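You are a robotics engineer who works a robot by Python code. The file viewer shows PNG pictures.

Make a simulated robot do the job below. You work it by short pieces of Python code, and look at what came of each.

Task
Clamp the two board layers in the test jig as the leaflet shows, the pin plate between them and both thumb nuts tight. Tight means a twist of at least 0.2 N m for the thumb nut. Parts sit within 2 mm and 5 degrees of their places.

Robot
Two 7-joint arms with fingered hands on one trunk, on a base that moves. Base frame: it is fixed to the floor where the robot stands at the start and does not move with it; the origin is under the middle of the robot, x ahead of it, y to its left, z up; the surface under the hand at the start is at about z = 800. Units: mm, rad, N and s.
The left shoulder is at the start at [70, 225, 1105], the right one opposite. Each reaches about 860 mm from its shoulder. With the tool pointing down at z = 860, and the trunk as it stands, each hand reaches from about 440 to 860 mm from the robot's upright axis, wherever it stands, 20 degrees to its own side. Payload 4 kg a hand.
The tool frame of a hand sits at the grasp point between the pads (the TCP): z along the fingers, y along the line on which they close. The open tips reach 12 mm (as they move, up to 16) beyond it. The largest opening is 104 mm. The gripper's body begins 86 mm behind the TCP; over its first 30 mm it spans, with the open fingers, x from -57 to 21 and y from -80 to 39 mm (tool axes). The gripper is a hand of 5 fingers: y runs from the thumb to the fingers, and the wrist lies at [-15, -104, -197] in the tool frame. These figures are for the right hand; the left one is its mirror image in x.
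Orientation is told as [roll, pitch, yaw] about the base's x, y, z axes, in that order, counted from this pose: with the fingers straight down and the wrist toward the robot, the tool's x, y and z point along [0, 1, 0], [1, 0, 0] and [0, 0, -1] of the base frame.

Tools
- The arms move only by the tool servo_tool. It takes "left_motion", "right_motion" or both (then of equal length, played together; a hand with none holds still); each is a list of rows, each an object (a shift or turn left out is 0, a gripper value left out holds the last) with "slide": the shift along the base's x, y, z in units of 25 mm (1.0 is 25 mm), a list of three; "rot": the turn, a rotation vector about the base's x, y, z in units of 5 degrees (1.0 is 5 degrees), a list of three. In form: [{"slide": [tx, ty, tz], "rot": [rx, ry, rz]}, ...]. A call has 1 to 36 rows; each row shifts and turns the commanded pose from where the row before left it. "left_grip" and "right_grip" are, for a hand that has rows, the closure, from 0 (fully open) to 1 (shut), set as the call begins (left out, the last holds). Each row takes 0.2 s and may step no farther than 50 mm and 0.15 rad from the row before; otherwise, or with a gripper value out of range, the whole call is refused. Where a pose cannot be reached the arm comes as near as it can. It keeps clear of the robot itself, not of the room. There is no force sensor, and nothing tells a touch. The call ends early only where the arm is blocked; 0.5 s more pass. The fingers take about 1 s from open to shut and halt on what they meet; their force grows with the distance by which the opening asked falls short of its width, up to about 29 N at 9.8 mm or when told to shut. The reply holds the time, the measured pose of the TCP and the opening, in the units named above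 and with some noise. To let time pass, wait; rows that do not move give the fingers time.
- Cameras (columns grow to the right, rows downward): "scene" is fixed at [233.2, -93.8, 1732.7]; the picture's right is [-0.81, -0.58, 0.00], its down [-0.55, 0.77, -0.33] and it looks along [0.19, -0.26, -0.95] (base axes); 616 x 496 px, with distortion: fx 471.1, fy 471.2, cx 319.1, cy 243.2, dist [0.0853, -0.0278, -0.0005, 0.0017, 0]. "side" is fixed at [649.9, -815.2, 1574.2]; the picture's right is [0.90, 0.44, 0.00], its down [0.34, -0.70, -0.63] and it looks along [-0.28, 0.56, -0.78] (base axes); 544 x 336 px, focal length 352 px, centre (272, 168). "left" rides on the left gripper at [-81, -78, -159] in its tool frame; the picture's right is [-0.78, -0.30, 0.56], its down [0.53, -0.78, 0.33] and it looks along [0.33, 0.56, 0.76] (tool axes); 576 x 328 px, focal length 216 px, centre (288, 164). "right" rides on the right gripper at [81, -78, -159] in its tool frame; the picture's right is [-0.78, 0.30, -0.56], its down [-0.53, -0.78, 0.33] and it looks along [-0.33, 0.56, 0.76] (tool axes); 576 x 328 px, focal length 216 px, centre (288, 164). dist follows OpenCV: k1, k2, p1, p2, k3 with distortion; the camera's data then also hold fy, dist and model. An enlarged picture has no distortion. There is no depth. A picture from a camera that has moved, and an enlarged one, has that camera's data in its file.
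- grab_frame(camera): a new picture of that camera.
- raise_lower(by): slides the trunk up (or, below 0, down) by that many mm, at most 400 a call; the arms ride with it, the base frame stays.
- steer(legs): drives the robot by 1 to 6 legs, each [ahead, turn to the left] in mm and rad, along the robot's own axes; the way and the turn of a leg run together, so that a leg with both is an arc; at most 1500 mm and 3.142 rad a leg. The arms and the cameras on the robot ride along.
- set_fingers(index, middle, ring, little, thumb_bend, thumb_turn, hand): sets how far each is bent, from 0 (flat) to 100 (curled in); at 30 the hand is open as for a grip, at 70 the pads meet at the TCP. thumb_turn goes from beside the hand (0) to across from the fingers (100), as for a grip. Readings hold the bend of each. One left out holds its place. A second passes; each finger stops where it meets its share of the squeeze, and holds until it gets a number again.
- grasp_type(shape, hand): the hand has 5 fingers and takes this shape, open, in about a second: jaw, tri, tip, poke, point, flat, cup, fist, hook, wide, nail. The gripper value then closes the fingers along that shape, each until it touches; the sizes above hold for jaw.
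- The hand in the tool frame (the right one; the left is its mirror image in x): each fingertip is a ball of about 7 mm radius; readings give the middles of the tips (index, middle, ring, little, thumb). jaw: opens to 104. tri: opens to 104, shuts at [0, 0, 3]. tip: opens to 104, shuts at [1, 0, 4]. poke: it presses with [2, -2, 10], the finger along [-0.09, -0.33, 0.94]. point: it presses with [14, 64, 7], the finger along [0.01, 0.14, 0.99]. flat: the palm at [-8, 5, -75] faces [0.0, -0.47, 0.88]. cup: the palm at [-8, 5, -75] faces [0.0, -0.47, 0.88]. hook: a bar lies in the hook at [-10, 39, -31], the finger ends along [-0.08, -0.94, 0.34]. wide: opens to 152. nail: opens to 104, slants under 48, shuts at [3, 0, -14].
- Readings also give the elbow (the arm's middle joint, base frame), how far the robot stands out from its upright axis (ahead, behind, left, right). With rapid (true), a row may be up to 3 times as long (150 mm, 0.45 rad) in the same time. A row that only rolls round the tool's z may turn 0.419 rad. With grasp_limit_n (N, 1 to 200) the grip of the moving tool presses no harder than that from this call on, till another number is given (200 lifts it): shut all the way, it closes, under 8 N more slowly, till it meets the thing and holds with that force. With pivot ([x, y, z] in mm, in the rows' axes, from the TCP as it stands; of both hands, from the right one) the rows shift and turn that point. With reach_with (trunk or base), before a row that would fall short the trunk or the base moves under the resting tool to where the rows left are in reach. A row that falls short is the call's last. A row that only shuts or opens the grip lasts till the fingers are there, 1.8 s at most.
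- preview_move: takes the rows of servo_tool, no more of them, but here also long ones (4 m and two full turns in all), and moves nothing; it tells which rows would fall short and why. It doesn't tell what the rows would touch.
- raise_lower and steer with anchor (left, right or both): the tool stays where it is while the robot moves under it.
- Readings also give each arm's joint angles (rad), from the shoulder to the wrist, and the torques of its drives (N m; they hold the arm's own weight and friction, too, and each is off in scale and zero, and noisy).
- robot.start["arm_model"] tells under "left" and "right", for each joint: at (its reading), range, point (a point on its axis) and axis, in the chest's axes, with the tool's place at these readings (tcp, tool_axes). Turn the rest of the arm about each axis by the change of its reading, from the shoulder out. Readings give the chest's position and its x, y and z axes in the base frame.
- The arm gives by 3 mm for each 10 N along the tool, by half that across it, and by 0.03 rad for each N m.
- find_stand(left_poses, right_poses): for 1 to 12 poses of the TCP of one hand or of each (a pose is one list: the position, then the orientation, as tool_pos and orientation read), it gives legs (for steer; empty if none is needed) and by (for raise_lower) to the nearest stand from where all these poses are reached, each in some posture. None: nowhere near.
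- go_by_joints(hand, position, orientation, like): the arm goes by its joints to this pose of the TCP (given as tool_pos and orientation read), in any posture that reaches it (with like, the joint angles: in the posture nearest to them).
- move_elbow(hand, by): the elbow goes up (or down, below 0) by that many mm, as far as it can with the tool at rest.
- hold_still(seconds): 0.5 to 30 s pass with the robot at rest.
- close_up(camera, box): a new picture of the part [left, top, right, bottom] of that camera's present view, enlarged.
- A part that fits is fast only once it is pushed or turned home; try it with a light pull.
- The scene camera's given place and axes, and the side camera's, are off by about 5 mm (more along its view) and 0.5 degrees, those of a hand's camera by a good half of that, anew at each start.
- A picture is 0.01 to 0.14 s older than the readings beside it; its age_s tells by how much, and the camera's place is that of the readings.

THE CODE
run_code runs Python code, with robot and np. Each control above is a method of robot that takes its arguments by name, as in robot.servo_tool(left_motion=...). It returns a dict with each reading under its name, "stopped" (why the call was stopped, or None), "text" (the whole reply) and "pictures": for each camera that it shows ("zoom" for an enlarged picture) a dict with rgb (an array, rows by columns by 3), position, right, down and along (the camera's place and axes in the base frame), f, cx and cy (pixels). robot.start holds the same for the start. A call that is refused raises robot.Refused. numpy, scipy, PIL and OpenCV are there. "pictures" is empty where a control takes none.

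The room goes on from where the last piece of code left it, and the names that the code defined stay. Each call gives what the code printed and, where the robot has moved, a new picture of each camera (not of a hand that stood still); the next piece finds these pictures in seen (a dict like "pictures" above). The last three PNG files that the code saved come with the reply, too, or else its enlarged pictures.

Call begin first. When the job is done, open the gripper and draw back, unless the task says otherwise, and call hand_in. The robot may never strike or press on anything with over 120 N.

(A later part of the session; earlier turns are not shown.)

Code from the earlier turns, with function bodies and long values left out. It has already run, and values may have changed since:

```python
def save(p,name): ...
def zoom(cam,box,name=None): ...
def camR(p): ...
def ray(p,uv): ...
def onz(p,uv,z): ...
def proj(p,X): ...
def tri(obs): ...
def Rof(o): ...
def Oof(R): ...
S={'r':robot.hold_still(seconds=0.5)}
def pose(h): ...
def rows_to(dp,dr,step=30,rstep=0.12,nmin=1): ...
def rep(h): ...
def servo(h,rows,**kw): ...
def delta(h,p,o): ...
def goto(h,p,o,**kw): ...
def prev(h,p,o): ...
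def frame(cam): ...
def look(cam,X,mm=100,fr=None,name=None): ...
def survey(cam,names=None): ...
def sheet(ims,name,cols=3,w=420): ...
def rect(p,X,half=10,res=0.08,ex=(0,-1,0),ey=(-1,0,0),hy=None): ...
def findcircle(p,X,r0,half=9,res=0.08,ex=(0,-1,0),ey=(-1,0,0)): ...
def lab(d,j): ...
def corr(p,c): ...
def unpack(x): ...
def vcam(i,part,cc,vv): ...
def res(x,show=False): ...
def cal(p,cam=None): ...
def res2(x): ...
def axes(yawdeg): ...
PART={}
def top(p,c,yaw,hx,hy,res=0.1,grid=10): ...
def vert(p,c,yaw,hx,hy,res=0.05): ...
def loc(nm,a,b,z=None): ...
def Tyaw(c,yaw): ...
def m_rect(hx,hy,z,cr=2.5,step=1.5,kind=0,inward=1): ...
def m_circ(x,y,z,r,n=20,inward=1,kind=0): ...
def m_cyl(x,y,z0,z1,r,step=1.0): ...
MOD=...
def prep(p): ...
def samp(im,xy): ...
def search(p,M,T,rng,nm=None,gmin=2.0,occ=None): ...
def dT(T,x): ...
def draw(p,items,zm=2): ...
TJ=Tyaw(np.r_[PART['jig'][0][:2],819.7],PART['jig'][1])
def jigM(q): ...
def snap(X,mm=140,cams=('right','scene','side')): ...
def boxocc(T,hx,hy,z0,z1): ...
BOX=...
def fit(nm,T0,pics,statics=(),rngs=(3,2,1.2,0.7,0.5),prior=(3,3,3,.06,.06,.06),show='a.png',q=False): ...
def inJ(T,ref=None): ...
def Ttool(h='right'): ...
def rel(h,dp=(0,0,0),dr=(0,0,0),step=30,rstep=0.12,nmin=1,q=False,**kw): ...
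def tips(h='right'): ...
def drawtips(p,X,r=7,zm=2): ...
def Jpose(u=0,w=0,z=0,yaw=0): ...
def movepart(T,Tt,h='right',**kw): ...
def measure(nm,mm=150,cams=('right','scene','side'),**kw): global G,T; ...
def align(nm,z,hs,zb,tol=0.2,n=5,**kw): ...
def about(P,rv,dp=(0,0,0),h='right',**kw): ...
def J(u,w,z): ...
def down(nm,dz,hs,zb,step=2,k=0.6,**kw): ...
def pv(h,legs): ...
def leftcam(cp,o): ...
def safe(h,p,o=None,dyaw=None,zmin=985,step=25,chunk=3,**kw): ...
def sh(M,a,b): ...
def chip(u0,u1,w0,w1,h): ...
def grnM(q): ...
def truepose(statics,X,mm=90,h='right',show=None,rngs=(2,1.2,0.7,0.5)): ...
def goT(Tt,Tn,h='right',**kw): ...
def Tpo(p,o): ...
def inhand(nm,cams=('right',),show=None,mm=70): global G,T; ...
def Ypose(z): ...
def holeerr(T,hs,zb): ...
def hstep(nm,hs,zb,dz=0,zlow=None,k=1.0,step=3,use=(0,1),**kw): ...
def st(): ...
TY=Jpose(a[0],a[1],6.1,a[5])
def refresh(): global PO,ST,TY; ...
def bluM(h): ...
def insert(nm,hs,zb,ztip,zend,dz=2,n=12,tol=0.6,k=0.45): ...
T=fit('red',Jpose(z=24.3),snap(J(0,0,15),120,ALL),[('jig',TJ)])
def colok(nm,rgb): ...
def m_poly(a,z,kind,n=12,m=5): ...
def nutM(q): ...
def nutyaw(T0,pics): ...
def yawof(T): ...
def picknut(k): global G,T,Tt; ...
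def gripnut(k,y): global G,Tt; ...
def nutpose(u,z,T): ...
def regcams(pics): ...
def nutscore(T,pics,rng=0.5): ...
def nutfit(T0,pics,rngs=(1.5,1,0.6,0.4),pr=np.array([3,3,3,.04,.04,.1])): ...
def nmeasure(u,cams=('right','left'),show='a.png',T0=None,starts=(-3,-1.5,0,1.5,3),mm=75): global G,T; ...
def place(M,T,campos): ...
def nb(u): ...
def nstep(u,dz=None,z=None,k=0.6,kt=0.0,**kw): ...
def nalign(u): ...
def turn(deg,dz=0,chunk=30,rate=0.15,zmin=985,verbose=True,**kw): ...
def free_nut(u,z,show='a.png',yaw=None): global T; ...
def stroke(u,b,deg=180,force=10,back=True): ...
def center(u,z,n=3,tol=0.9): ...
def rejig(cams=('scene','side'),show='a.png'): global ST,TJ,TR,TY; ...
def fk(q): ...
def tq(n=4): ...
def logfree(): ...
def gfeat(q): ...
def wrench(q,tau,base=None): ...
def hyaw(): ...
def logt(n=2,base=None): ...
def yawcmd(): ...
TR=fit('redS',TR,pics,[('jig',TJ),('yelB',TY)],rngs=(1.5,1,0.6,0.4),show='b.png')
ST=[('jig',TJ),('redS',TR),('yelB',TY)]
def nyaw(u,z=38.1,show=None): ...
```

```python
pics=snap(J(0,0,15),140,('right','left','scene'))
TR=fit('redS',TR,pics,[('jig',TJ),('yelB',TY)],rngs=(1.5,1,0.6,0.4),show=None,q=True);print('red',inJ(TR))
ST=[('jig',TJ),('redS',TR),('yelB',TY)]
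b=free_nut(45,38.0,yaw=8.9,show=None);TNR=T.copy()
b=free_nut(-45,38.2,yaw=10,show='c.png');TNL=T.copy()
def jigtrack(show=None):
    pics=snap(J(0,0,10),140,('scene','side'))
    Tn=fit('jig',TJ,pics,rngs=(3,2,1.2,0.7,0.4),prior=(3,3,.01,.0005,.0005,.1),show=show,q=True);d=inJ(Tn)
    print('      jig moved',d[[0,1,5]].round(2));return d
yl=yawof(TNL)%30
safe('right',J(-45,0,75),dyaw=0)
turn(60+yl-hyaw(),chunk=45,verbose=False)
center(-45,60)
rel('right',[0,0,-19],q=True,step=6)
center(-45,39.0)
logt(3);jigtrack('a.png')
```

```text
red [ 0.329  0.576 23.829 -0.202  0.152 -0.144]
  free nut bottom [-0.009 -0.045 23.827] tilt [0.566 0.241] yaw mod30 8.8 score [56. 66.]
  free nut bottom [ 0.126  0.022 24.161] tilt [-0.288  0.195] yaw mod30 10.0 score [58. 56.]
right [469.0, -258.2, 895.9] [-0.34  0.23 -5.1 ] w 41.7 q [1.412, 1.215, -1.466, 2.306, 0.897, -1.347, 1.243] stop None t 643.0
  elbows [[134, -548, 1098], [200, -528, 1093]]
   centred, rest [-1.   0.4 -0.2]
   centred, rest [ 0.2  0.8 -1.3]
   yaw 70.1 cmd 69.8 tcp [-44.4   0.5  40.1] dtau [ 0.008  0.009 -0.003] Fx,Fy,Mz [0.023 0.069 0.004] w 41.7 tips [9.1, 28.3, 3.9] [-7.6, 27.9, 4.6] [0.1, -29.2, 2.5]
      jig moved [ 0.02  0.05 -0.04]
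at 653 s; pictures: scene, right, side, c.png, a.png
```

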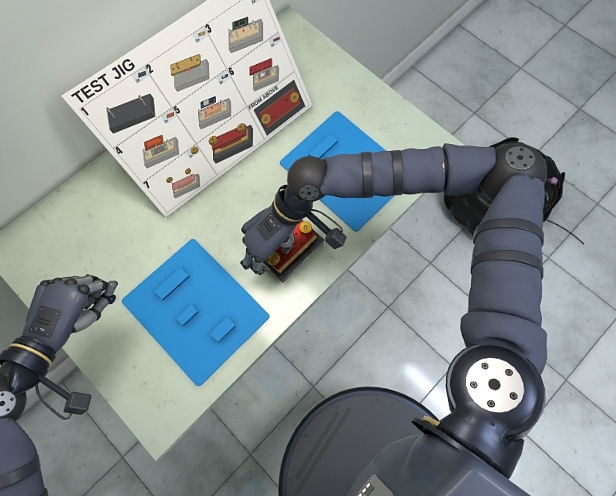

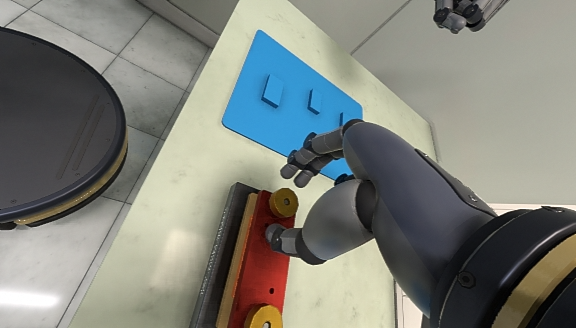

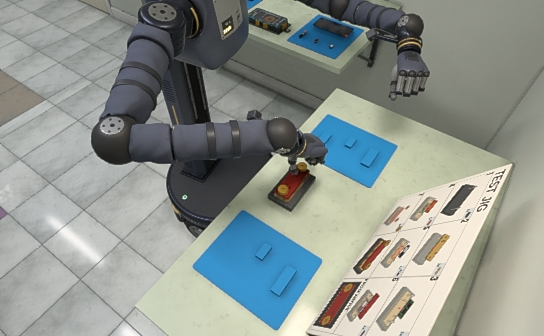

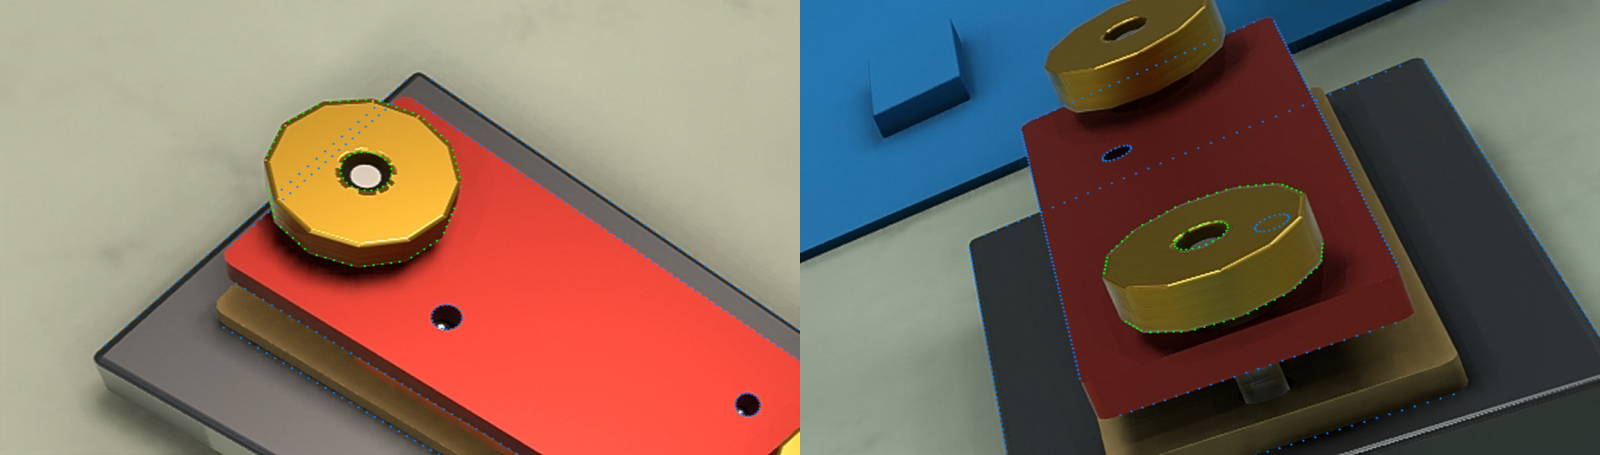

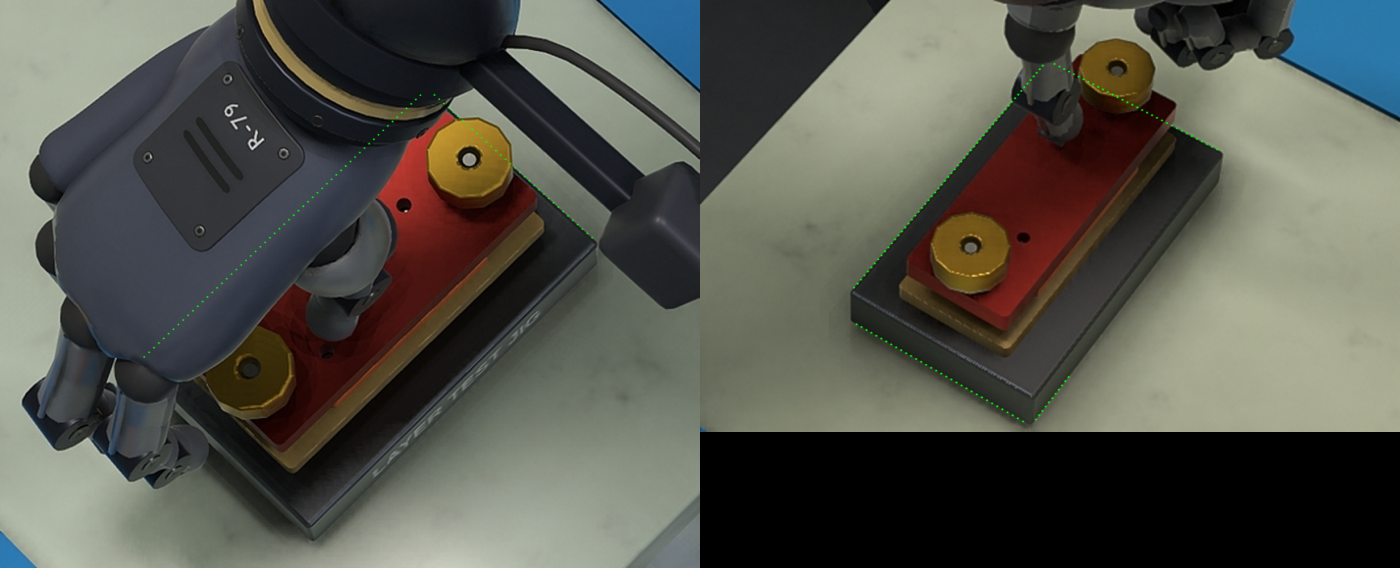

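```python
rel('right',J(-45,0,39)-Ttool()[:3,3]*1 if False else [0,0,-0.5],q=True,nmin=2)
r=rel('right',right_grip=1.0,grasp_limit_n=12,q=True)
logt(3);nyaw(-45,38.1)
for a in [10]*12:
    ok=turn(-a,dz=0,chunk=30,verbose=False);d,w=logt(3);nyaw(-45,38.1,'b.png');j=jigtrack()
    if not ok or abs(w[2])>0.12 or abs(j[5])>0.7: break
```

```text
yaw 70.1 cmd 69.8 tcp [-44.6  -0.3  39.2] dtau [-0.241  0.045 -0.039] Fx,Fy,Mz [ 0.739 -1.028 -0.008] w 16.6 tips [8.5, 12.7, 3.8] [-8.5, 16.1, 4.5] [0.7, -16.7, 2.9]
      nut yaw mod30 9.3 minus hand -0.8 pos [-45.07  -0.08  38.17] score [54. 12.]
   yaw 60.2 cmd 59.8 tcp [-44.5   0.   39.1] dtau [-0.564  0.071 -0.098] Fx,Fy,Mz [ 1.791 -2.407 -0.017] w 16.9 tips [8.5, 12.7, 3.8] [-8.5, 16.1, 4.5] [0.7, -16.7, 2.9]
      nut yaw mod30 1.6 minus hand 1.4 pos [-45.07  -0.02  38.18] score [49. 17.]
      jig moved [ 0.05  0.05 -0.06]
   yaw 50.1 cmd 49.8 tcp [-44.7  -0.2  39.4] dtau [-0.511 -0.094 -0.078] Fx,Fy,Mz [ 1.296 -2.516 -0.034] w 17.0 tips [9.0, 13.9, 3.6] [-8.5, 16.1, 4.5] [0.7, -16.7, 2.9]
      nut yaw mod30 21.2 minus hand 1.2 pos [-45.09   0.01  38.13] score [48. 17.]
      jig moved [ 0.01  0.05 -0.06]
   yaw 40.0 cmd 39.8 tcp [-45.1  -0.5  39.3] dtau [-0.574 -0.131 -0.074] Fx,Fy,Mz [ 1.803 -2.588 -0.05 ] w 17.6 tips [8.9, 13.5, 4.6] [-8.5, 16.1, 4.5] [-1.4, -17.1, 2.4]
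      nut yaw mod30 13.2 minus hand 3.2 pos [-45.22  -0.05  38.15] score [48. 12.]
      jig moved [ 2.53  0.05 -0.08]
   yaw 30.0 cmd 29.8 tcp [-45.1  -0.4  39.4] dtau [-0.433 -0.436 -0.092] Fx,Fy,Mz [ 0.503 -2.951 -0.025] w 16.1 tips [8.9, 13.5, 4.6] [-8.5, 16.1, 4.5] [-1.4, -17.1, 2.4]
      nut yaw mod30 3.0 minus hand 3.0 pos [-45.21  -0.01  38.21] score [44. 29.]
      jig moved [ 2.47  0.05 -0.09]
   yaw 20.1 cmd 19.8 tcp [-45.1   0.   39.7] dtau [-0.563 -0.421 -0.09 ] Fx,Fy,Mz [ 1.476 -2.988 -0.028] w 16.1 tips [8.9, 13.5, 4.6] [-8.5, 16.1, 4.5] [-1.4, -17.1, 2.4]
      nut yaw mod30 23.3 minus hand 3.2 pos [-45.18   0.04  38.19] score [41. 43.]
      jig moved [ 2.49  0.06 -0.09]
   yaw 10.0 cmd 9.8 tcp [-45.4  -1.5  38.8] dtau [-0.337 -0.673 -0.108] Fx,Fy,Mz [-0.054 -3.372 -0.02 ] w 15.3 tips [8.9, 13.5, 4.6] [-8.5, 16.1, 4.5] [1.2, -16.9, 2.9]
      nut yaw mod30 10.9 minus hand 0.9 pos [-45.23   0.01  38.24] score [45. 45.]
      jig moved [ 2.53  0.05 -0.09]
   yaw 0.3 cmd -0.2 tcp [-46.8   0.9  38.8] dtau [-0.445 -0.784 -0.107] Fx,Fy,Mz [ 0.447 -3.94  -0.034] w 15.4 tips [8.1, 13.7, 4.8] [-8.3, 15.9, 3.7] [0.0, -17.2, 2.7]
      nut yaw mod30 1.4 minus hand 1.2 pos [-44.97  -0.06  38.08] score [23. 43.]
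      jig moved [ 0.03  0.06 -0.08]
   yaw -10.0 cmd -10.2 tcp [-46.8   1.1  38.8] dtau [-0.236 -1.066 -0.117] Fx,Fy,Mz [-0.924 -4.671 -0.065] w 15.9 tips [8.1, 13.7, 4.8] [-7.9, 16.6, 4.9] [-0.8, -17.4, 2.8]
      nut yaw mod30 24.0 minus hand 4.0 pos [-44.92  -0.01  38.04] score [27. 45.]
      jig moved [ 2.61  0.06 -0.08]
   yaw -19.9 cmd -20.2 tcp [-46.4   1.3  38.7] dtau [-0.136 -0.995 -0.108] Fx,Fy,Mz [-1.104 -4.26  -0.051] w 16.1 tips [9.9, 12.9, 3.5] [-8.5, 16.0, 3.9] [0.3, -17.9, 2.5]
      nut yaw mod30 14.2 minus hand 4.0 pos [-44.83   0.    37.88] score [36. 45.]
      jig moved [ 0.01  0.06 -0.08]
   yaw -30.1 cmd -30.2 tcp [-46.5   1.4  38.7] dtau [-0.213 -0.637 -0.001] Fx,Fy,Mz [ 0.023 -2.856 -0.086] w 17.4 tips [9.9, 12.9, 3.5] [-8.5, 16.0, 3.9] [0.3, -16.9, 2.8]
      nut yaw mod30 3.6 minus hand 3.7 pos [-44.98   0.09  38.05] score [48. 48.]
      jig moved [ 0.01  0.06 -0.08]
   yaw -40.2 cmd -40.2 tcp [-46.2   1.6  38.6] dtau [-0.005 -0.65  -0.026] Fx,Fy,Mz [-0.935 -2.605 -0.068] w 17.5 tips [9.9, 12.9, 3.5] [-8.5, 16.0, 3.9] [0.3, -16.9, 2.8]
      nut yaw mod30 23.2 minus hand 3.4 pos [-44.89   0.13  37.8 ] score [50. 46.]
      jig moved [ 0.02  0.06 -0.08]
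   yaw -50.0 cmd -50.2 tcp [-45.6   1.   39.2] dtau [ 0.143 -1.001 -0.066] Fx,Fy,Mz [-2.188 -3.782 -0.076] w 17.6 tips [9.9, 12.9, 3.5] [-8.5, 16.0, 3.9] [0.2, -17.4, 3.0]
      nut yaw mod30 14.0 minus hand 4.1 pos [-45.04   0.07  38.14] score [51. 43.]
      jig moved [ 2.61  0.05 -0.08]
at 684 s; pictures: scene, right, side, b.png
```

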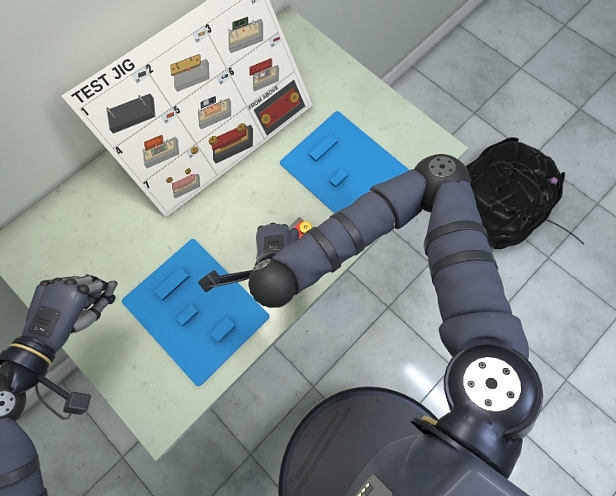

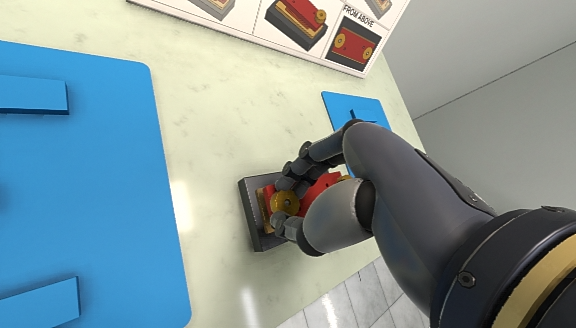

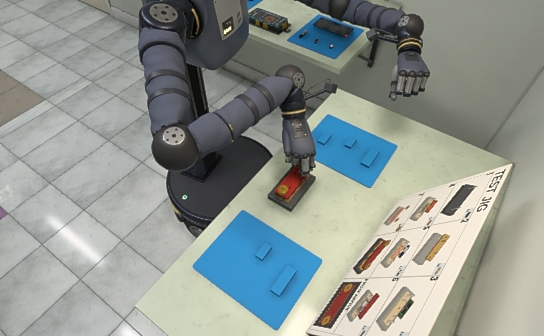

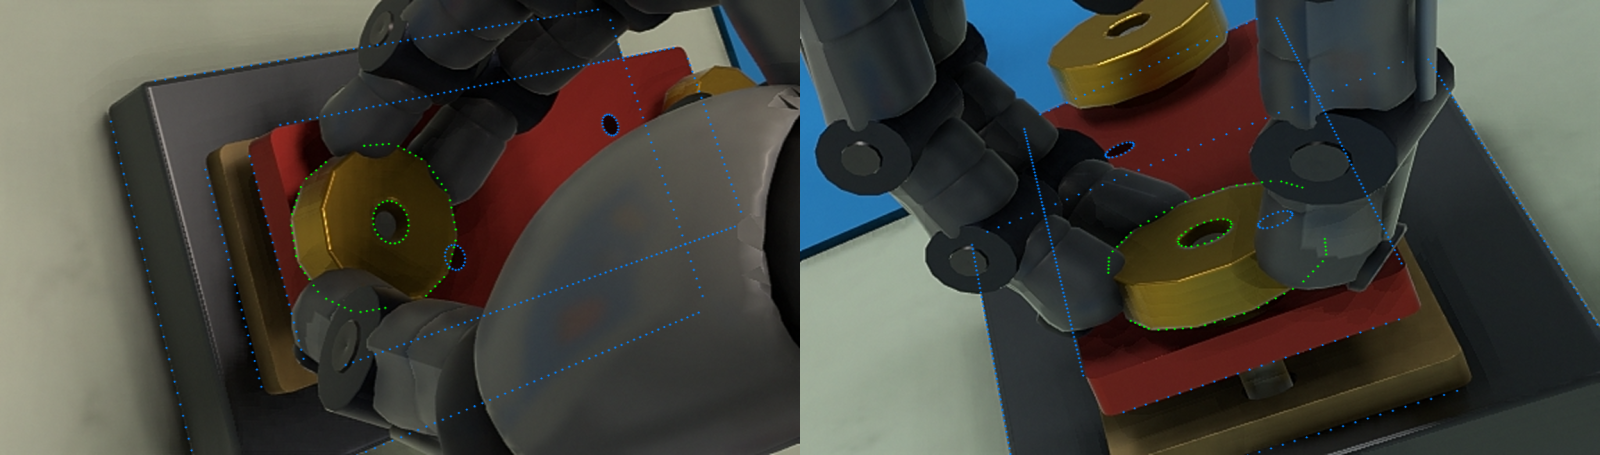

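```python
def release_and_view():
    rel('right',right_grip=0.6,q=True,nmin=2)
    logt(3)
    rel('right',[0,0,32],q=True,step=10)
    turn(-5-hyaw(),chunk=60,verbose=False)
    rel('right',J(85,0,110)-Ttool()[:3,3],q=True,step=20)
    return measure_all()
def measure_all():
    global TR,ST,TNR,TNL
    rejig(show=None)
    pics=snap(J(0,0,15),140,('right','left','scene'))
    TR=fit('redS',TR,pics,[('jig',TJ),('yelB',TY)],rngs=(1.5,1,0.6,0.4),show='b.png',q=True);print('red',inJ(TR))
    ST=[('jig',TJ),('redS',TR),('yelB',TY)]
    b=free_nut(45,inJ(TNR)[2],yaw=yawof(TNR),show=None);TNR=T.copy()
    b=free_nut(-45,inJ(TNL)[2],yaw=yawof(TNL),show=None);TNL=T.copy()
def approach(u,y0=60,z=39.0):
    yl=yawof(TNL if u<0 else TNR)%30
    yt=y0+yl if y0+yl<=86 else y0+yl-30
    safe('right',J(u,0,72),dyaw=0)
    turn(yt-hyaw(),chunk=45,verbose=False)
    center(u,58)
    rel('right',[0,0,-17.5],q=True,step=6)
    center(u,z,n=4,tol=0.7)
    logt(3)
release_and_view()
```

```text
yaw -50.0 cmd -50.2 tcp [-44.1   0.4  40. ] dtau [0.02  0.003 0.007] Fx,Fy,Mz [-0.08   0.084 -0.011] w 41.7 tips [8.8, 27.7, 3.7] [-8.4, 28.2, 4.2] [0.4, -28.9, 3.1]
 fit scene:79/83(0.02) side:65/92(0.06)
 sd [0.033 0.041 0.01  0.027 0.028 0.044] cam shifts []
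jig moved [ 0.059  0.006 -0.002 -0.     0.002 -0.022] total [-0.206 -0.555 -0.007 -0.     0.002  0.555]
red [ 0.286  0.4   23.842 -0.589 -0.164 -0.009]
red [ 0.32   0.419 23.755 -0.215 -0.034  0.006]
  free nut bottom [-0.02  -0.07  23.873] tilt [0.609 0.283] yaw mod30 8.7 score [56. 67.]
  free nut bottom [ 0.11   0.004 23.928] tilt [-0.31   0.267] yaw mod30 13.8 score [58. 58.]
at 692 s; pictures: scene, right, side, b.png
```

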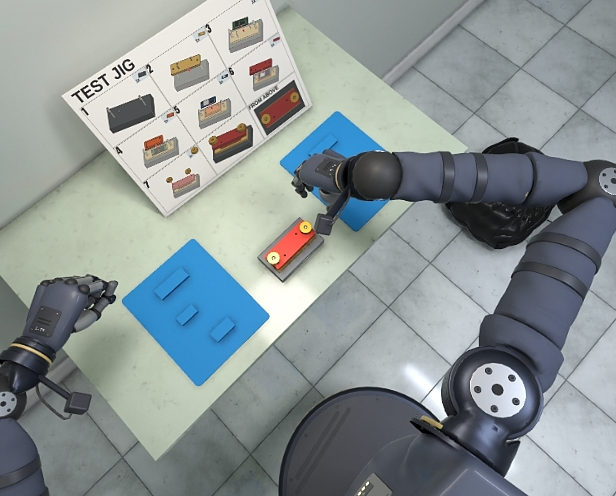

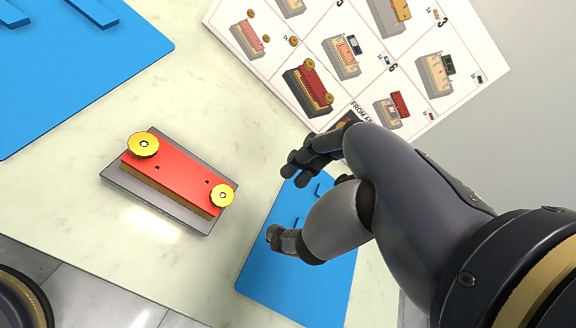

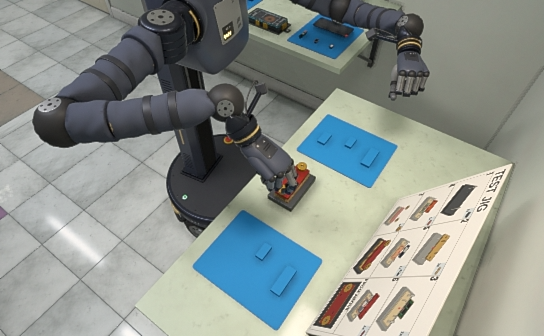

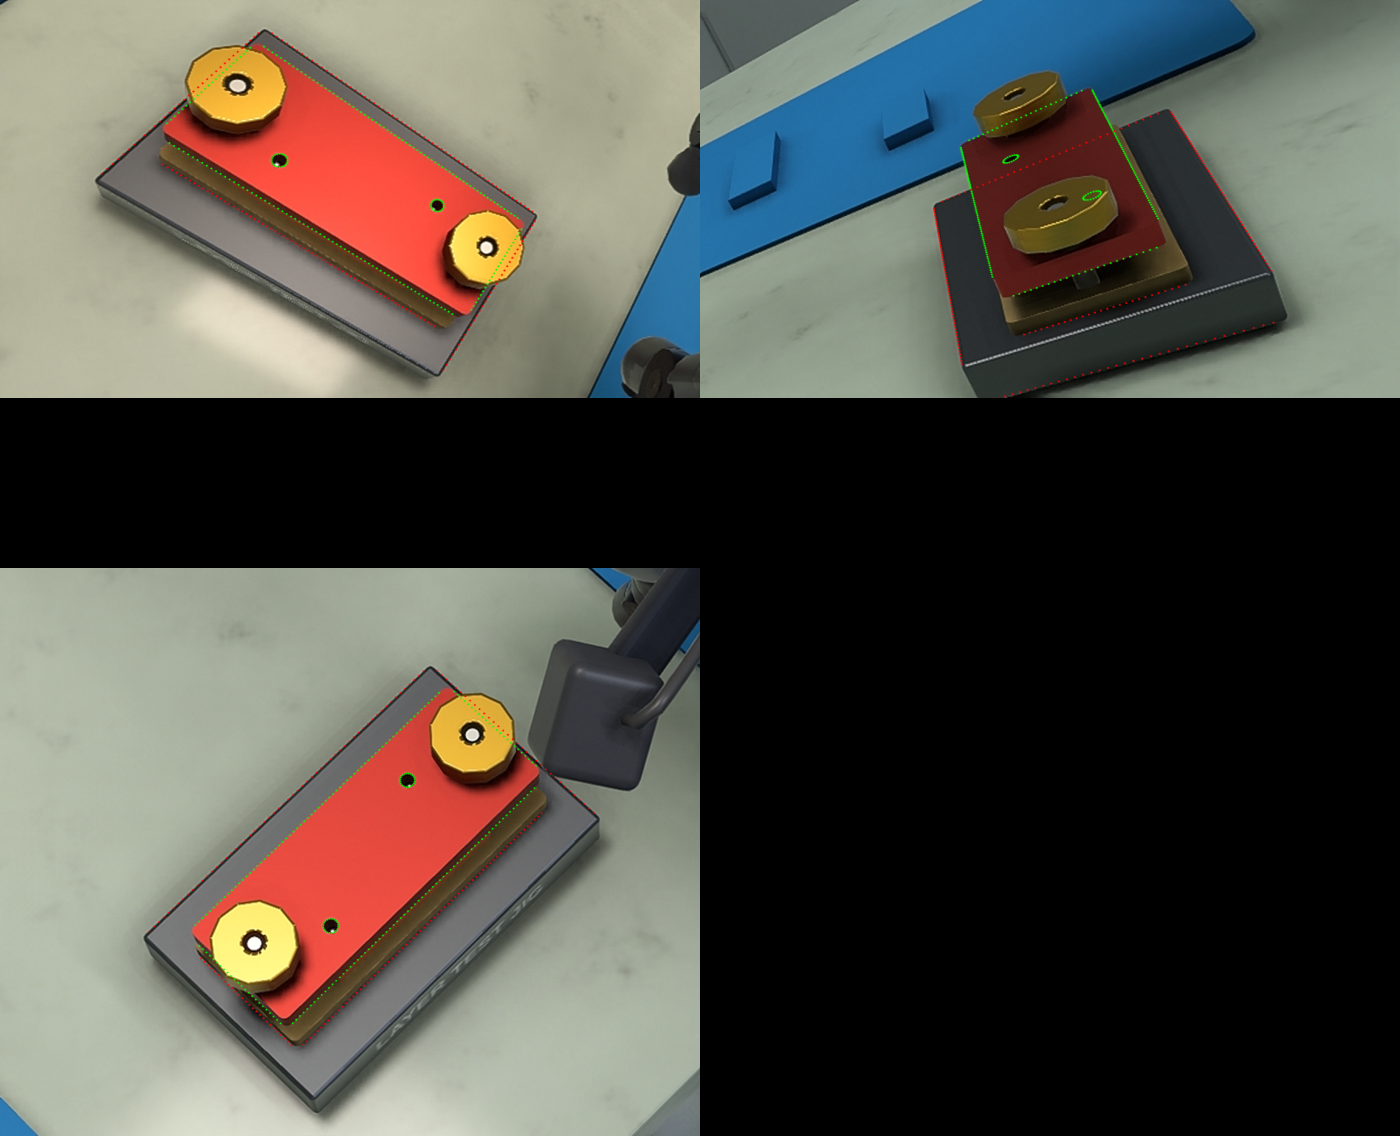

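```python
def tighten(u,force,steps,lim,n=3):
    L=[]
    r=rel('right',right_grip=1.0,grasp_limit_n=force,q=True)
    logt(n);nyaw(u,37.8)
    for a in steps:
        if hyaw()-a<-93: break
        ok=turn(-a,dz=0,chunk=30,verbose=False);d,w=logt(n);y=nyaw(u,37.7,'b.png');j=jigtrack();L.append((hyaw(),w[2],y,j[5]))
        if not ok or abs(w[2])>lim or abs(j[5])>0.7: break
    return L
approach(45)
L=tighten(45,20,[15]*9,0.2)
```

```text
right [454.0, -350.7, 890.0] [-0.11  0.63 -4.81] w 41.8 q [1.356, 1.508, -1.401, 2.26, 1.025, -1.14, 0.956] stop None t 692.6
  elbows [[109, -552, 1094]]
   centred, rest [-0.7 -1.  -0.6]
   centred, rest [ 1.   0.4 -0.2]
   yaw 68.5 cmd 68.4 tcp [45.2 -0.7 39.2] dtau [ 0.017  0.013 -0.029] Fx,Fy,Mz [0.116 0.156 0.037] w 41.8 tips [8.8, 27.7, 3.7] [-8.4, 28.2, 4.2] [0.4, -28.9, 3.1]
   yaw 68.5 cmd 68.4 tcp [44.8 -0.9 39.3] dtau [-0.232 -0.031 -0.037] Fx,Fy,Mz [ 0.12  -1.245  0.004] w 15.5 tips [9.6, 14.4, 3.8] [-9.1, 14.8, 4.2] [-0.4, -17.9, 2.7]
      nut yaw mod30 8.4 minus hand -0.0 pos [44.95  0.03 37.76] score [46. 11.]
   yaw 53.8 cmd 53.4 tcp [44.7  0.  39.6] dtau [-0.366  0.021 -0.043] Fx,Fy,Mz [ 0.522 -1.927 -0.034] w 14.8 tips [8.9, 13.4, 3.3] [-7.6, 15.1, 4.1] [-0.4, -18.0, 3.6]
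      nut yaw mod30 2.8 minus hand 9.0 pos [44.92  0.03 37.93] score [46. 18.]
      jig moved [ 0.06  0.   -0.01]
   yaw 38.6 cmd 38.4 tcp [45.   0.2 37.8] dtau [-0.347 -0.372 -0.026] Fx,Fy,Mz [-0.941 -2.667 -0.069] w 16.0 tips [8.3, 12.7, 3.0] [-9.6, 15.1, 4.2] [0.8, -17.7, 2.2]
      nut yaw mod30 12.6 minus hand 4.0 pos [44.97  0.18 37.94] score [45. 17.]
      jig moved [ 0.04  0.   -0.01]
   yaw 23.7 cmd 23.4 tcp [44.1 -0.8 38. ] dtau [-0.488 -0.474 -0.078] Fx,Fy,Mz [-0.302 -3.473 -0.063] w 15.3 tips [9.2, 13.4, 4.1] [-9.3, 15.5, 4.8] [-1.5, -16.7, 2.3]
      nut yaw mod30 28.4 minus hand 4.7 pos [45.09  0.29 37.78] score [37. 28.]
      jig moved [ 0.05  0.   -0.01]
   yaw 8.6 cmd 8.4 tcp [43.8 -0.3 38. ] dtau [-0.116 -0.564 -0.03 ] Fx,Fy,Mz [-1.516 -2.173 -0.075] w 15.1 tips [9.2, 13.4, 4.1] [-8.8, 14.9, 3.6] [0.6, -17.3, 2.0]
      nut yaw mod30 9.1 minus hand 0.5 pos [45.08  0.43 37.75] score [38. 37.]
      jig moved [ 0.06  0.   -0.  ]
   yaw -6.3 cmd -6.6 tcp [44.2  0.2 38.5] dtau [-0.029 -0.616 -0.04 ] Fx,Fy,Mz [-1.74  -2.133 -0.075] w 15.0 tips [9.2, 13.4, 4.1] [-8.8, 14.9, 3.6] [0.6, -17.3, 2.0]
      nut yaw mod30 5.9 minus hand 12.2 pos [45.07  0.47 37.75] score [49. 48.]
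      jig moved [ 0.09  0.   -0.  ]
   yaw -21.3 cmd -21.6 tcp [44.   0.4 38.5] dtau [ 0.303 -0.709 -0.05 ] Fx,Fy,Mz [-3.2   -1.619 -0.091] w 15.6 tips [9.5, 13.0, 2.4] [-8.8, 14.9, 3.6] [0.6, -17.3, 2.0]
      nut yaw mod30 19.6 minus hand 11.0 pos [44.94  0.43 37.79] score [51. 46.]
      jig moved [ 0.07 -0.   -0.01]
   yaw -36.4 cmd -36.6 tcp [43.6  0.8 39.8] dtau [ 0.461 -0.748 -0.059] Fx,Fy,Mz [-3.723 -1.321 -0.104] w 15.7 tips [9.5, 13.0, 2.4] [-8.8, 14.9, 3.6] [0.6, -17.3, 2.0]
      nut yaw mod30 6.7 minus hand 13.2 pos [45.16  0.13 37.68] score [38. 28.]
      jig moved [ 0.08 -0.01 -0.01]
   yaw -51.5 cmd -51.6 tcp [44.   0.9 39.7] dtau [ 0.597 -0.955 -0.089] Fx,Fy,Mz [-4.611 -1.666 -0.117] w 15.7 tips [9.5, 13.0, 2.4] [-8.8, 14.9, 3.6] [0.6, -17.3, 2.0]
      nut yaw mod30 20.3 minus hand 11.8 pos [45.11  0.23 37.49] score [51. 15.]
      jig moved [ 0.16 -0.1  -0.16]
   yaw -66.5 cmd -66.6 tcp [43.7  1.2 38.3] dtau [ 0.641 -0.7   -0.067] Fx,Fy,Mz [-4.144 -0.431 -0.111] w 15.6 tips [9.1, 12.0, 3.5] [-8.8, 14.9, 3.6] [0.6, -17.3, 2.0]
      nut yaw mod30 7.1 minus hand 13.6 pos [45.1  -0.02 37.53] score [53.  7.]
      jig moved [ 0.26 -0.19 -0.36]
at 727 s; pictures: scene, right, side, b.png
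```

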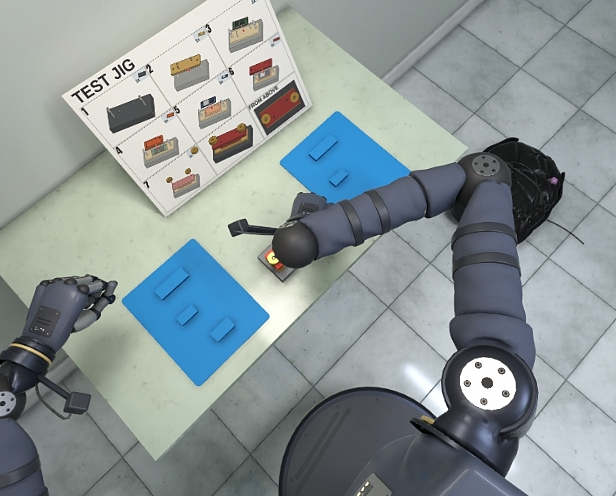

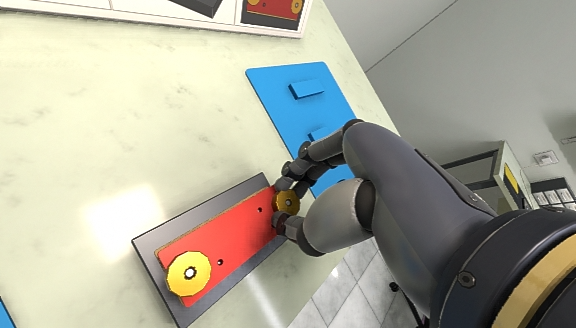

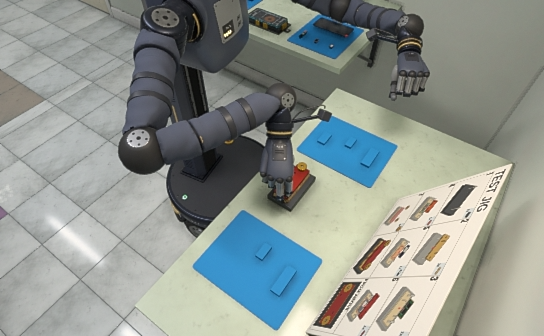

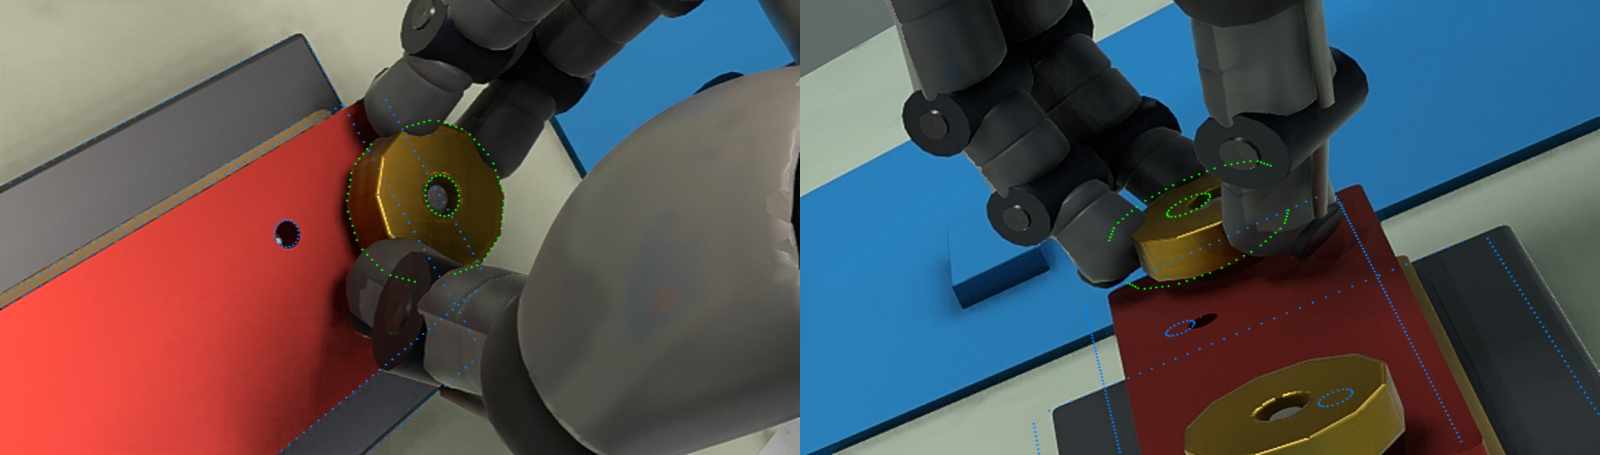

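```python
release_and_view()
M=MOD['jig'];print(M[:,:3].min(0),M[:,:3].max(0));print(MOD['redS'][:,:3].min(0),MOD['redS'][:,:3].max(0));print(MOD['yelB'][:,:3].min(0),MOD['yelB'][:,:3].max(0))
print(TJ.round(3))
```

```text
yaw -66.5 cmd -66.6 tcp [45.2  0.  38. ] dtau [-0.008  0.006  0.009] Fx,Fy,Mz [ 0.056  0.016 -0.008] w 43.1 tips [8.9, 27.4, 4.8] [-8.6, 27.5, 3.6] [-0.9, -28.6, 3.1]
 fit scene:82/84(0.02) side:82/109(0.05)
 sd [0.03  0.041 0.01  0.027 0.028 0.043] cam shifts []
jig moved [ 0.215 -0.209 -0.002 -0.001  0.003 -0.37 ] total [ 0.011 -0.762 -0.008 -0.001  0.005  0.185]
red [ 0.265  0.201 23.69  -0.546  0.006 -0.295]
red [ 0.238  0.214 23.553 -0.152  0.122 -0.257]
  free nut bottom [-0.083 -0.101 23.507] tilt [0.496 0.363] yaw mod30 4.8 score [47. 60.]
  free nut bottom [ 0.056 -0.021 23.821] tilt [-0.344  0.249] yaw mod30 13.5 score [61. 56.]
[-61.825 -36.966 -16.62 ] [61.881 36.719 -0.857]
[-54. -20.  -8.] [54. 20.  0.]
[-54. -22.  -6.] [54. 22. -6.]
[[  -0.161    0.987    0.     462.24 ]
 [  -0.987   -0.161   -0.    -305.228]
 [  -0.      -0.       1.     819.692]
 [   0.       0.       0.       1.   ]]
at 735 s; pictures: scene, right, side, b.png
```

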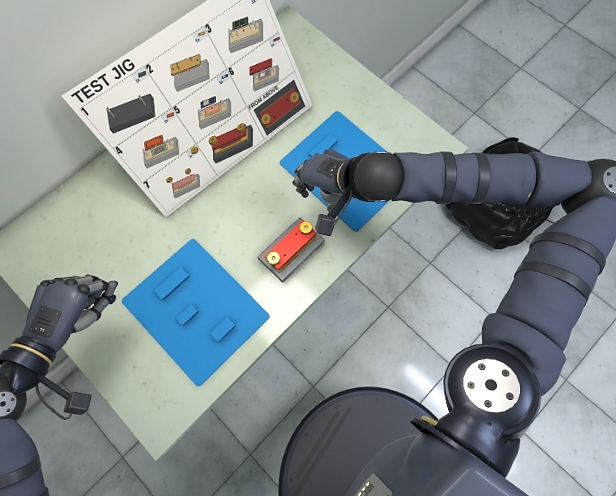

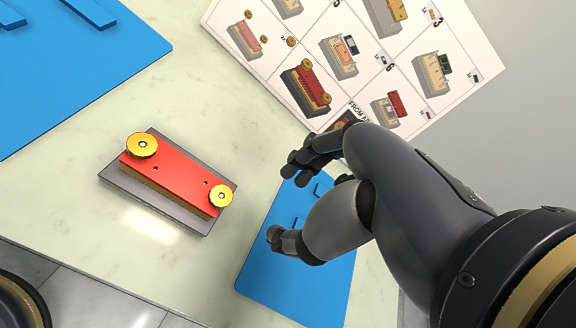

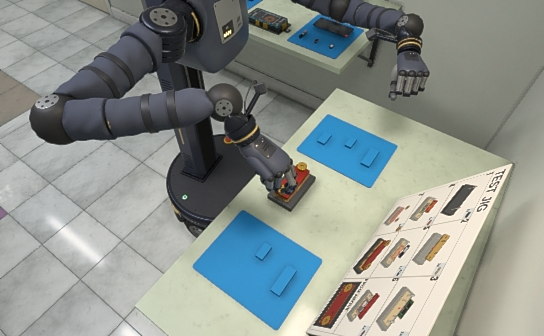

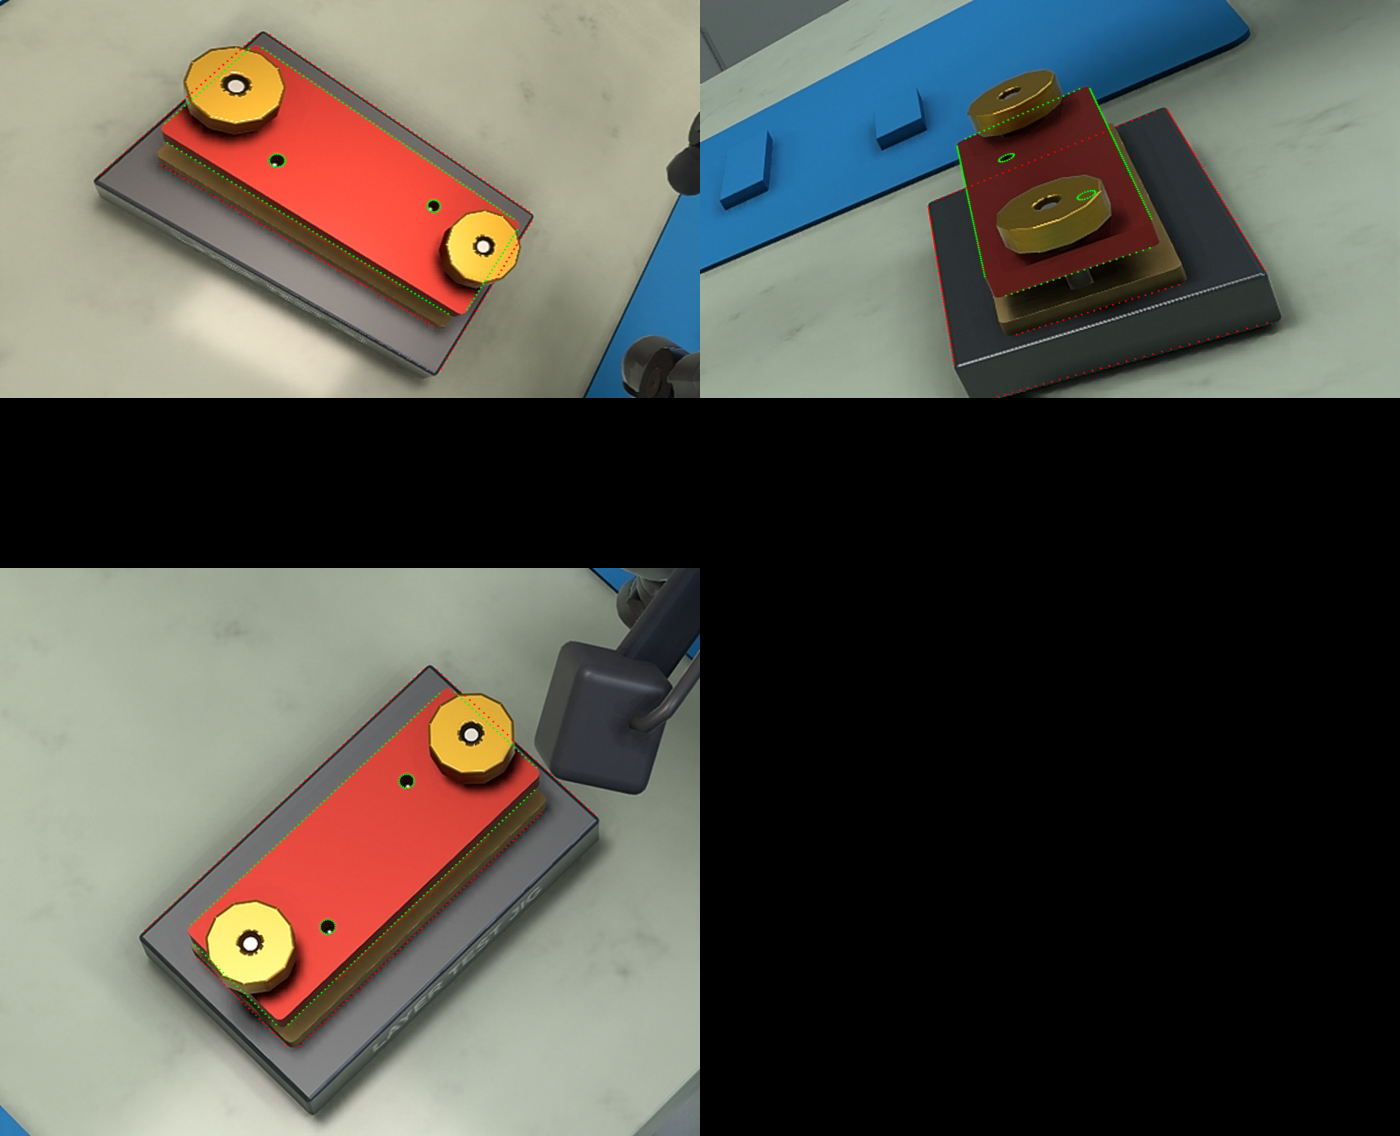

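```python
def jigtrack(show=None):
    pics=snap(J(0,0,10),140,('scene','side'))
    Tn=fit('jig',TJ,pics,rngs=(1.6,1.2,0.7,0.4),prior=(3,3,.01,.0005,.0005,.1),show=show,q=True);d=inJ(Tn)
    print('      jig moved',d[[0,1,5]].round(2));return d
def tighten(u,force,steps,lim,n=3,press=3.0,grip=True):
    L=[]
    if grip:
        r=rel('right',right_grip=1.0,grasp_limit_n=force,q=True)
        if press: rel('right',[0,0,-press],q=True,nmin=2)
        logt(n);nyaw(u,37.6)
    for a in steps:
        if hyaw()-a<-93: break
        ok=turn(-a,dz=0,chunk=30,verbose=False);d,w=logt(n);y=nyaw(u,37.5,'b.png');j=jigtrack();L.append((hyaw(),w[2],y,j[5]))
        z=(np.linalg.inv(TJ)@np.r_[S['r']['right_tool_pos'],1])[2]
        if not ok or abs(w[2])>lim or abs(j[5])>0.8 or z<36.3: break
    return L
approach(-45,z=39.3)
L=tighten(-45,29,[15]*10,0.2)
```

```text
right [470.3, -259.5, 891.5] [-0.11  0.06 -5.27] w 43.1 q [1.25, 1.21, -1.286, 2.3, 0.876, -1.381, 1.203] stop None t 737.6
  elbows [[132, -549, 1090], [198, -527, 1073]]
   centred, rest [ 0.3  0.8 -0.6]
   centred, rest [-0.3  0.1  0.4]
   yaw 74.0 cmd 73.6 tcp [-45.2   0.7  38.9] dtau [0.03  0.013 0.005] Fx,Fy,Mz [-0.02   0.172 -0.001] w 43.1 tips [8.9, 27.4, 4.8] [-8.6, 27.5, 3.6] [0.1, -28.7, 2.9]
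   yaw 74.0 cmd 73.6 tcp [-45.   -0.4  37.1] dtau [-0.405 -0.065 -0.046] Fx,Fy,Mz [ 0.657 -2.073 -0.023] w 13.8 tips [8.3, 12.9, 3.9] [-10.7, 14.3, 2.8] [-0.7, -15.4, 2.4]
      nut yaw mod30 9.6 minus hand -4.5 pos [-45.07  -0.08  37.69] score [41. 17.]
   yaw 58.8 cmd 58.6 tcp [-45.7   0.2  37.9] dtau [-0.635  0.161 -0.112] Fx,Fy,Mz [ 2.34  -2.338 -0.014] w 12.7 tips [10.3, 11.8, 3.5] [-11.2, 12.8, 3.2] [0.3, -16.3, 1.0]
      nut yaw mod30 23.9 minus hand -4.9 pos [-45.16  -0.19  37.75] score [49. 13.]
      jig moved [ 0.06  0.05 -0.05]
   yaw 44.2 cmd 43.6 tcp [-46.3  -1.2  37.8] dtau [-0.882 -0.342 -0.14 ] Fx,Fy,Mz [ 1.838 -4.6   -0.055] w 13.6 tips [5.9, 12.5, 4.0] [-10.2, 13.3, 3.8] [-1.4, -17.1, 1.9]
      nut yaw mod30 10.0 minus hand -4.2 pos [-45.11  -0.23  37.81] score [45. 21.]
      jig moved [ 0.04  0.04 -0.07]
   yaw 28.9 cmd 28.6 tcp [-46.6  -1.1  37.9] dtau [-0.468 -1.178 -0.159] Fx,Fy,Mz [-1.907 -5.812 -0.052] w 13.5 tips [5.9, 12.5, 4.0] [-10.2, 14.1, 4.2] [-2.3, -17.5, 2.4]
      nut yaw mod30 27.6 minus hand -1.4 pos [-45.19  -0.34  37.64] score [42. 21.]
      jig moved [ 0.06  0.05 -0.09]
   yaw 14.2 cmd 13.6 tcp [-46.3   1.3  37.7] dtau [ 0.092 -1.079 -0.111] Fx,Fy,Mz [-3.499 -4.041 -0.062] w 13.7 tips [5.2, 14.4, 5.0] [-7.6, 14.4, 2.9] [-4.4, -17.0, 1.6]
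      nut yaw mod30 24.5 minus hand 10.3 pos [-45.16  -0.13  37.78] score [47. 46.]
      jig moved [ 0.06  0.06 -0.08]
   yaw -0.7 cmd -1.4 tcp [-45.3   1.   36.7] dtau [ 0.512 -0.295  0.066] Fx,Fy,Mz [-3.005  0.019 -0.129] w 12.8 tips [8.1, 13.9, 3.5] [-10.5, 12.1, 2.9] [-1.2, -17.1, 3.0]
      nut yaw mod30 6.9 minus hand 7.7 pos [-45.02  -0.15  37.68] score [43. 46.]
      jig moved [ 0.02  0.05 -0.08]
   yaw -15.9 cmd -16.4 tcp [-46.7  -0.6  37.5] dtau [-0.043 -0.387  0.014] Fx,Fy,Mz [-0.477 -1.457 -0.086] w 13.4 tips [9.6, 12.8, 4.3] [-10.1, 13.0, 3.3] [-1.1, -16.0, 2.1]
      nut yaw mod30 15.8 minus hand 1.7 pos [-44.94  -0.13  37.56] score [35. 36.]
      jig moved [-0.    0.05 -0.08]
   yaw -30.9 cmd -31.4 tcp [-47.   -0.3  37.5] dtau [ 0.124 -0.851  0.011] Fx,Fy,Mz [-1.955 -2.846 -0.169] w 13.3 tips [8.6, 13.6, 4.0] [-10.5, 13.5, 3.4] [-0.4, -15.9, 1.0]
      nut yaw mod30 29.6 minus hand 0.5 pos [-44.95  -0.02  37.52] score [37. 40.]
      jig moved [-0.    0.05 -0.09]
   yaw -46.0 cmd -46.4 tcp [-45.7   0.8  37.1] dtau [ 0.634 -0.595 -0.043] Fx,Fy,Mz [-3.862 -0.712 -0.123] w 11.7 tips [10.1, 12.3, 3.8] [-8.7, 14.0, 3.9] [0.4, -15.8, 2.2]
      nut yaw mod30 15.4 minus hand 1.3 pos [-45.1    0.04  37.6 ] score [46. 40.]
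      jig moved [-0.01  0.05 -0.1 ]
   yaw -60.7 cmd -61.4 tcp [-45.4   0.2  37.1] dtau [ 0.608 -0.341  0.029] Fx,Fy,Mz [-3.201  0.303 -0.181] w 11.2 tips [12.2, 11.7, 4.0] [-8.1, 13.5, 3.4] [0.4, -15.9, 2.2]
      nut yaw mod30 1.1 minus hand 1.8 pos [-45.     0.05  37.68] score [48. 35.]
      jig moved [-0.02  0.05 -0.1 ]
   yaw -75.7 cmd -76.4 tcp [-45.5   0.3  37.1] dtau [ 0.599 -0.19   0.079] Fx,Fy,Mz [-2.753  0.712 -0.228] w 11.2 tips [12.2, 11.7, 4.0] [-8.1, 13.5, 3.4] [0.4, -15.9, 2.2]
      nut yaw mod30 17.5 minus hand 3.3 pos [-44.99   0.21  37.63] score [49. 23.]
      jig moved [ 0.03  0.05 -0.11]
at 773 s; pictures: scene, right, side, b.png
```

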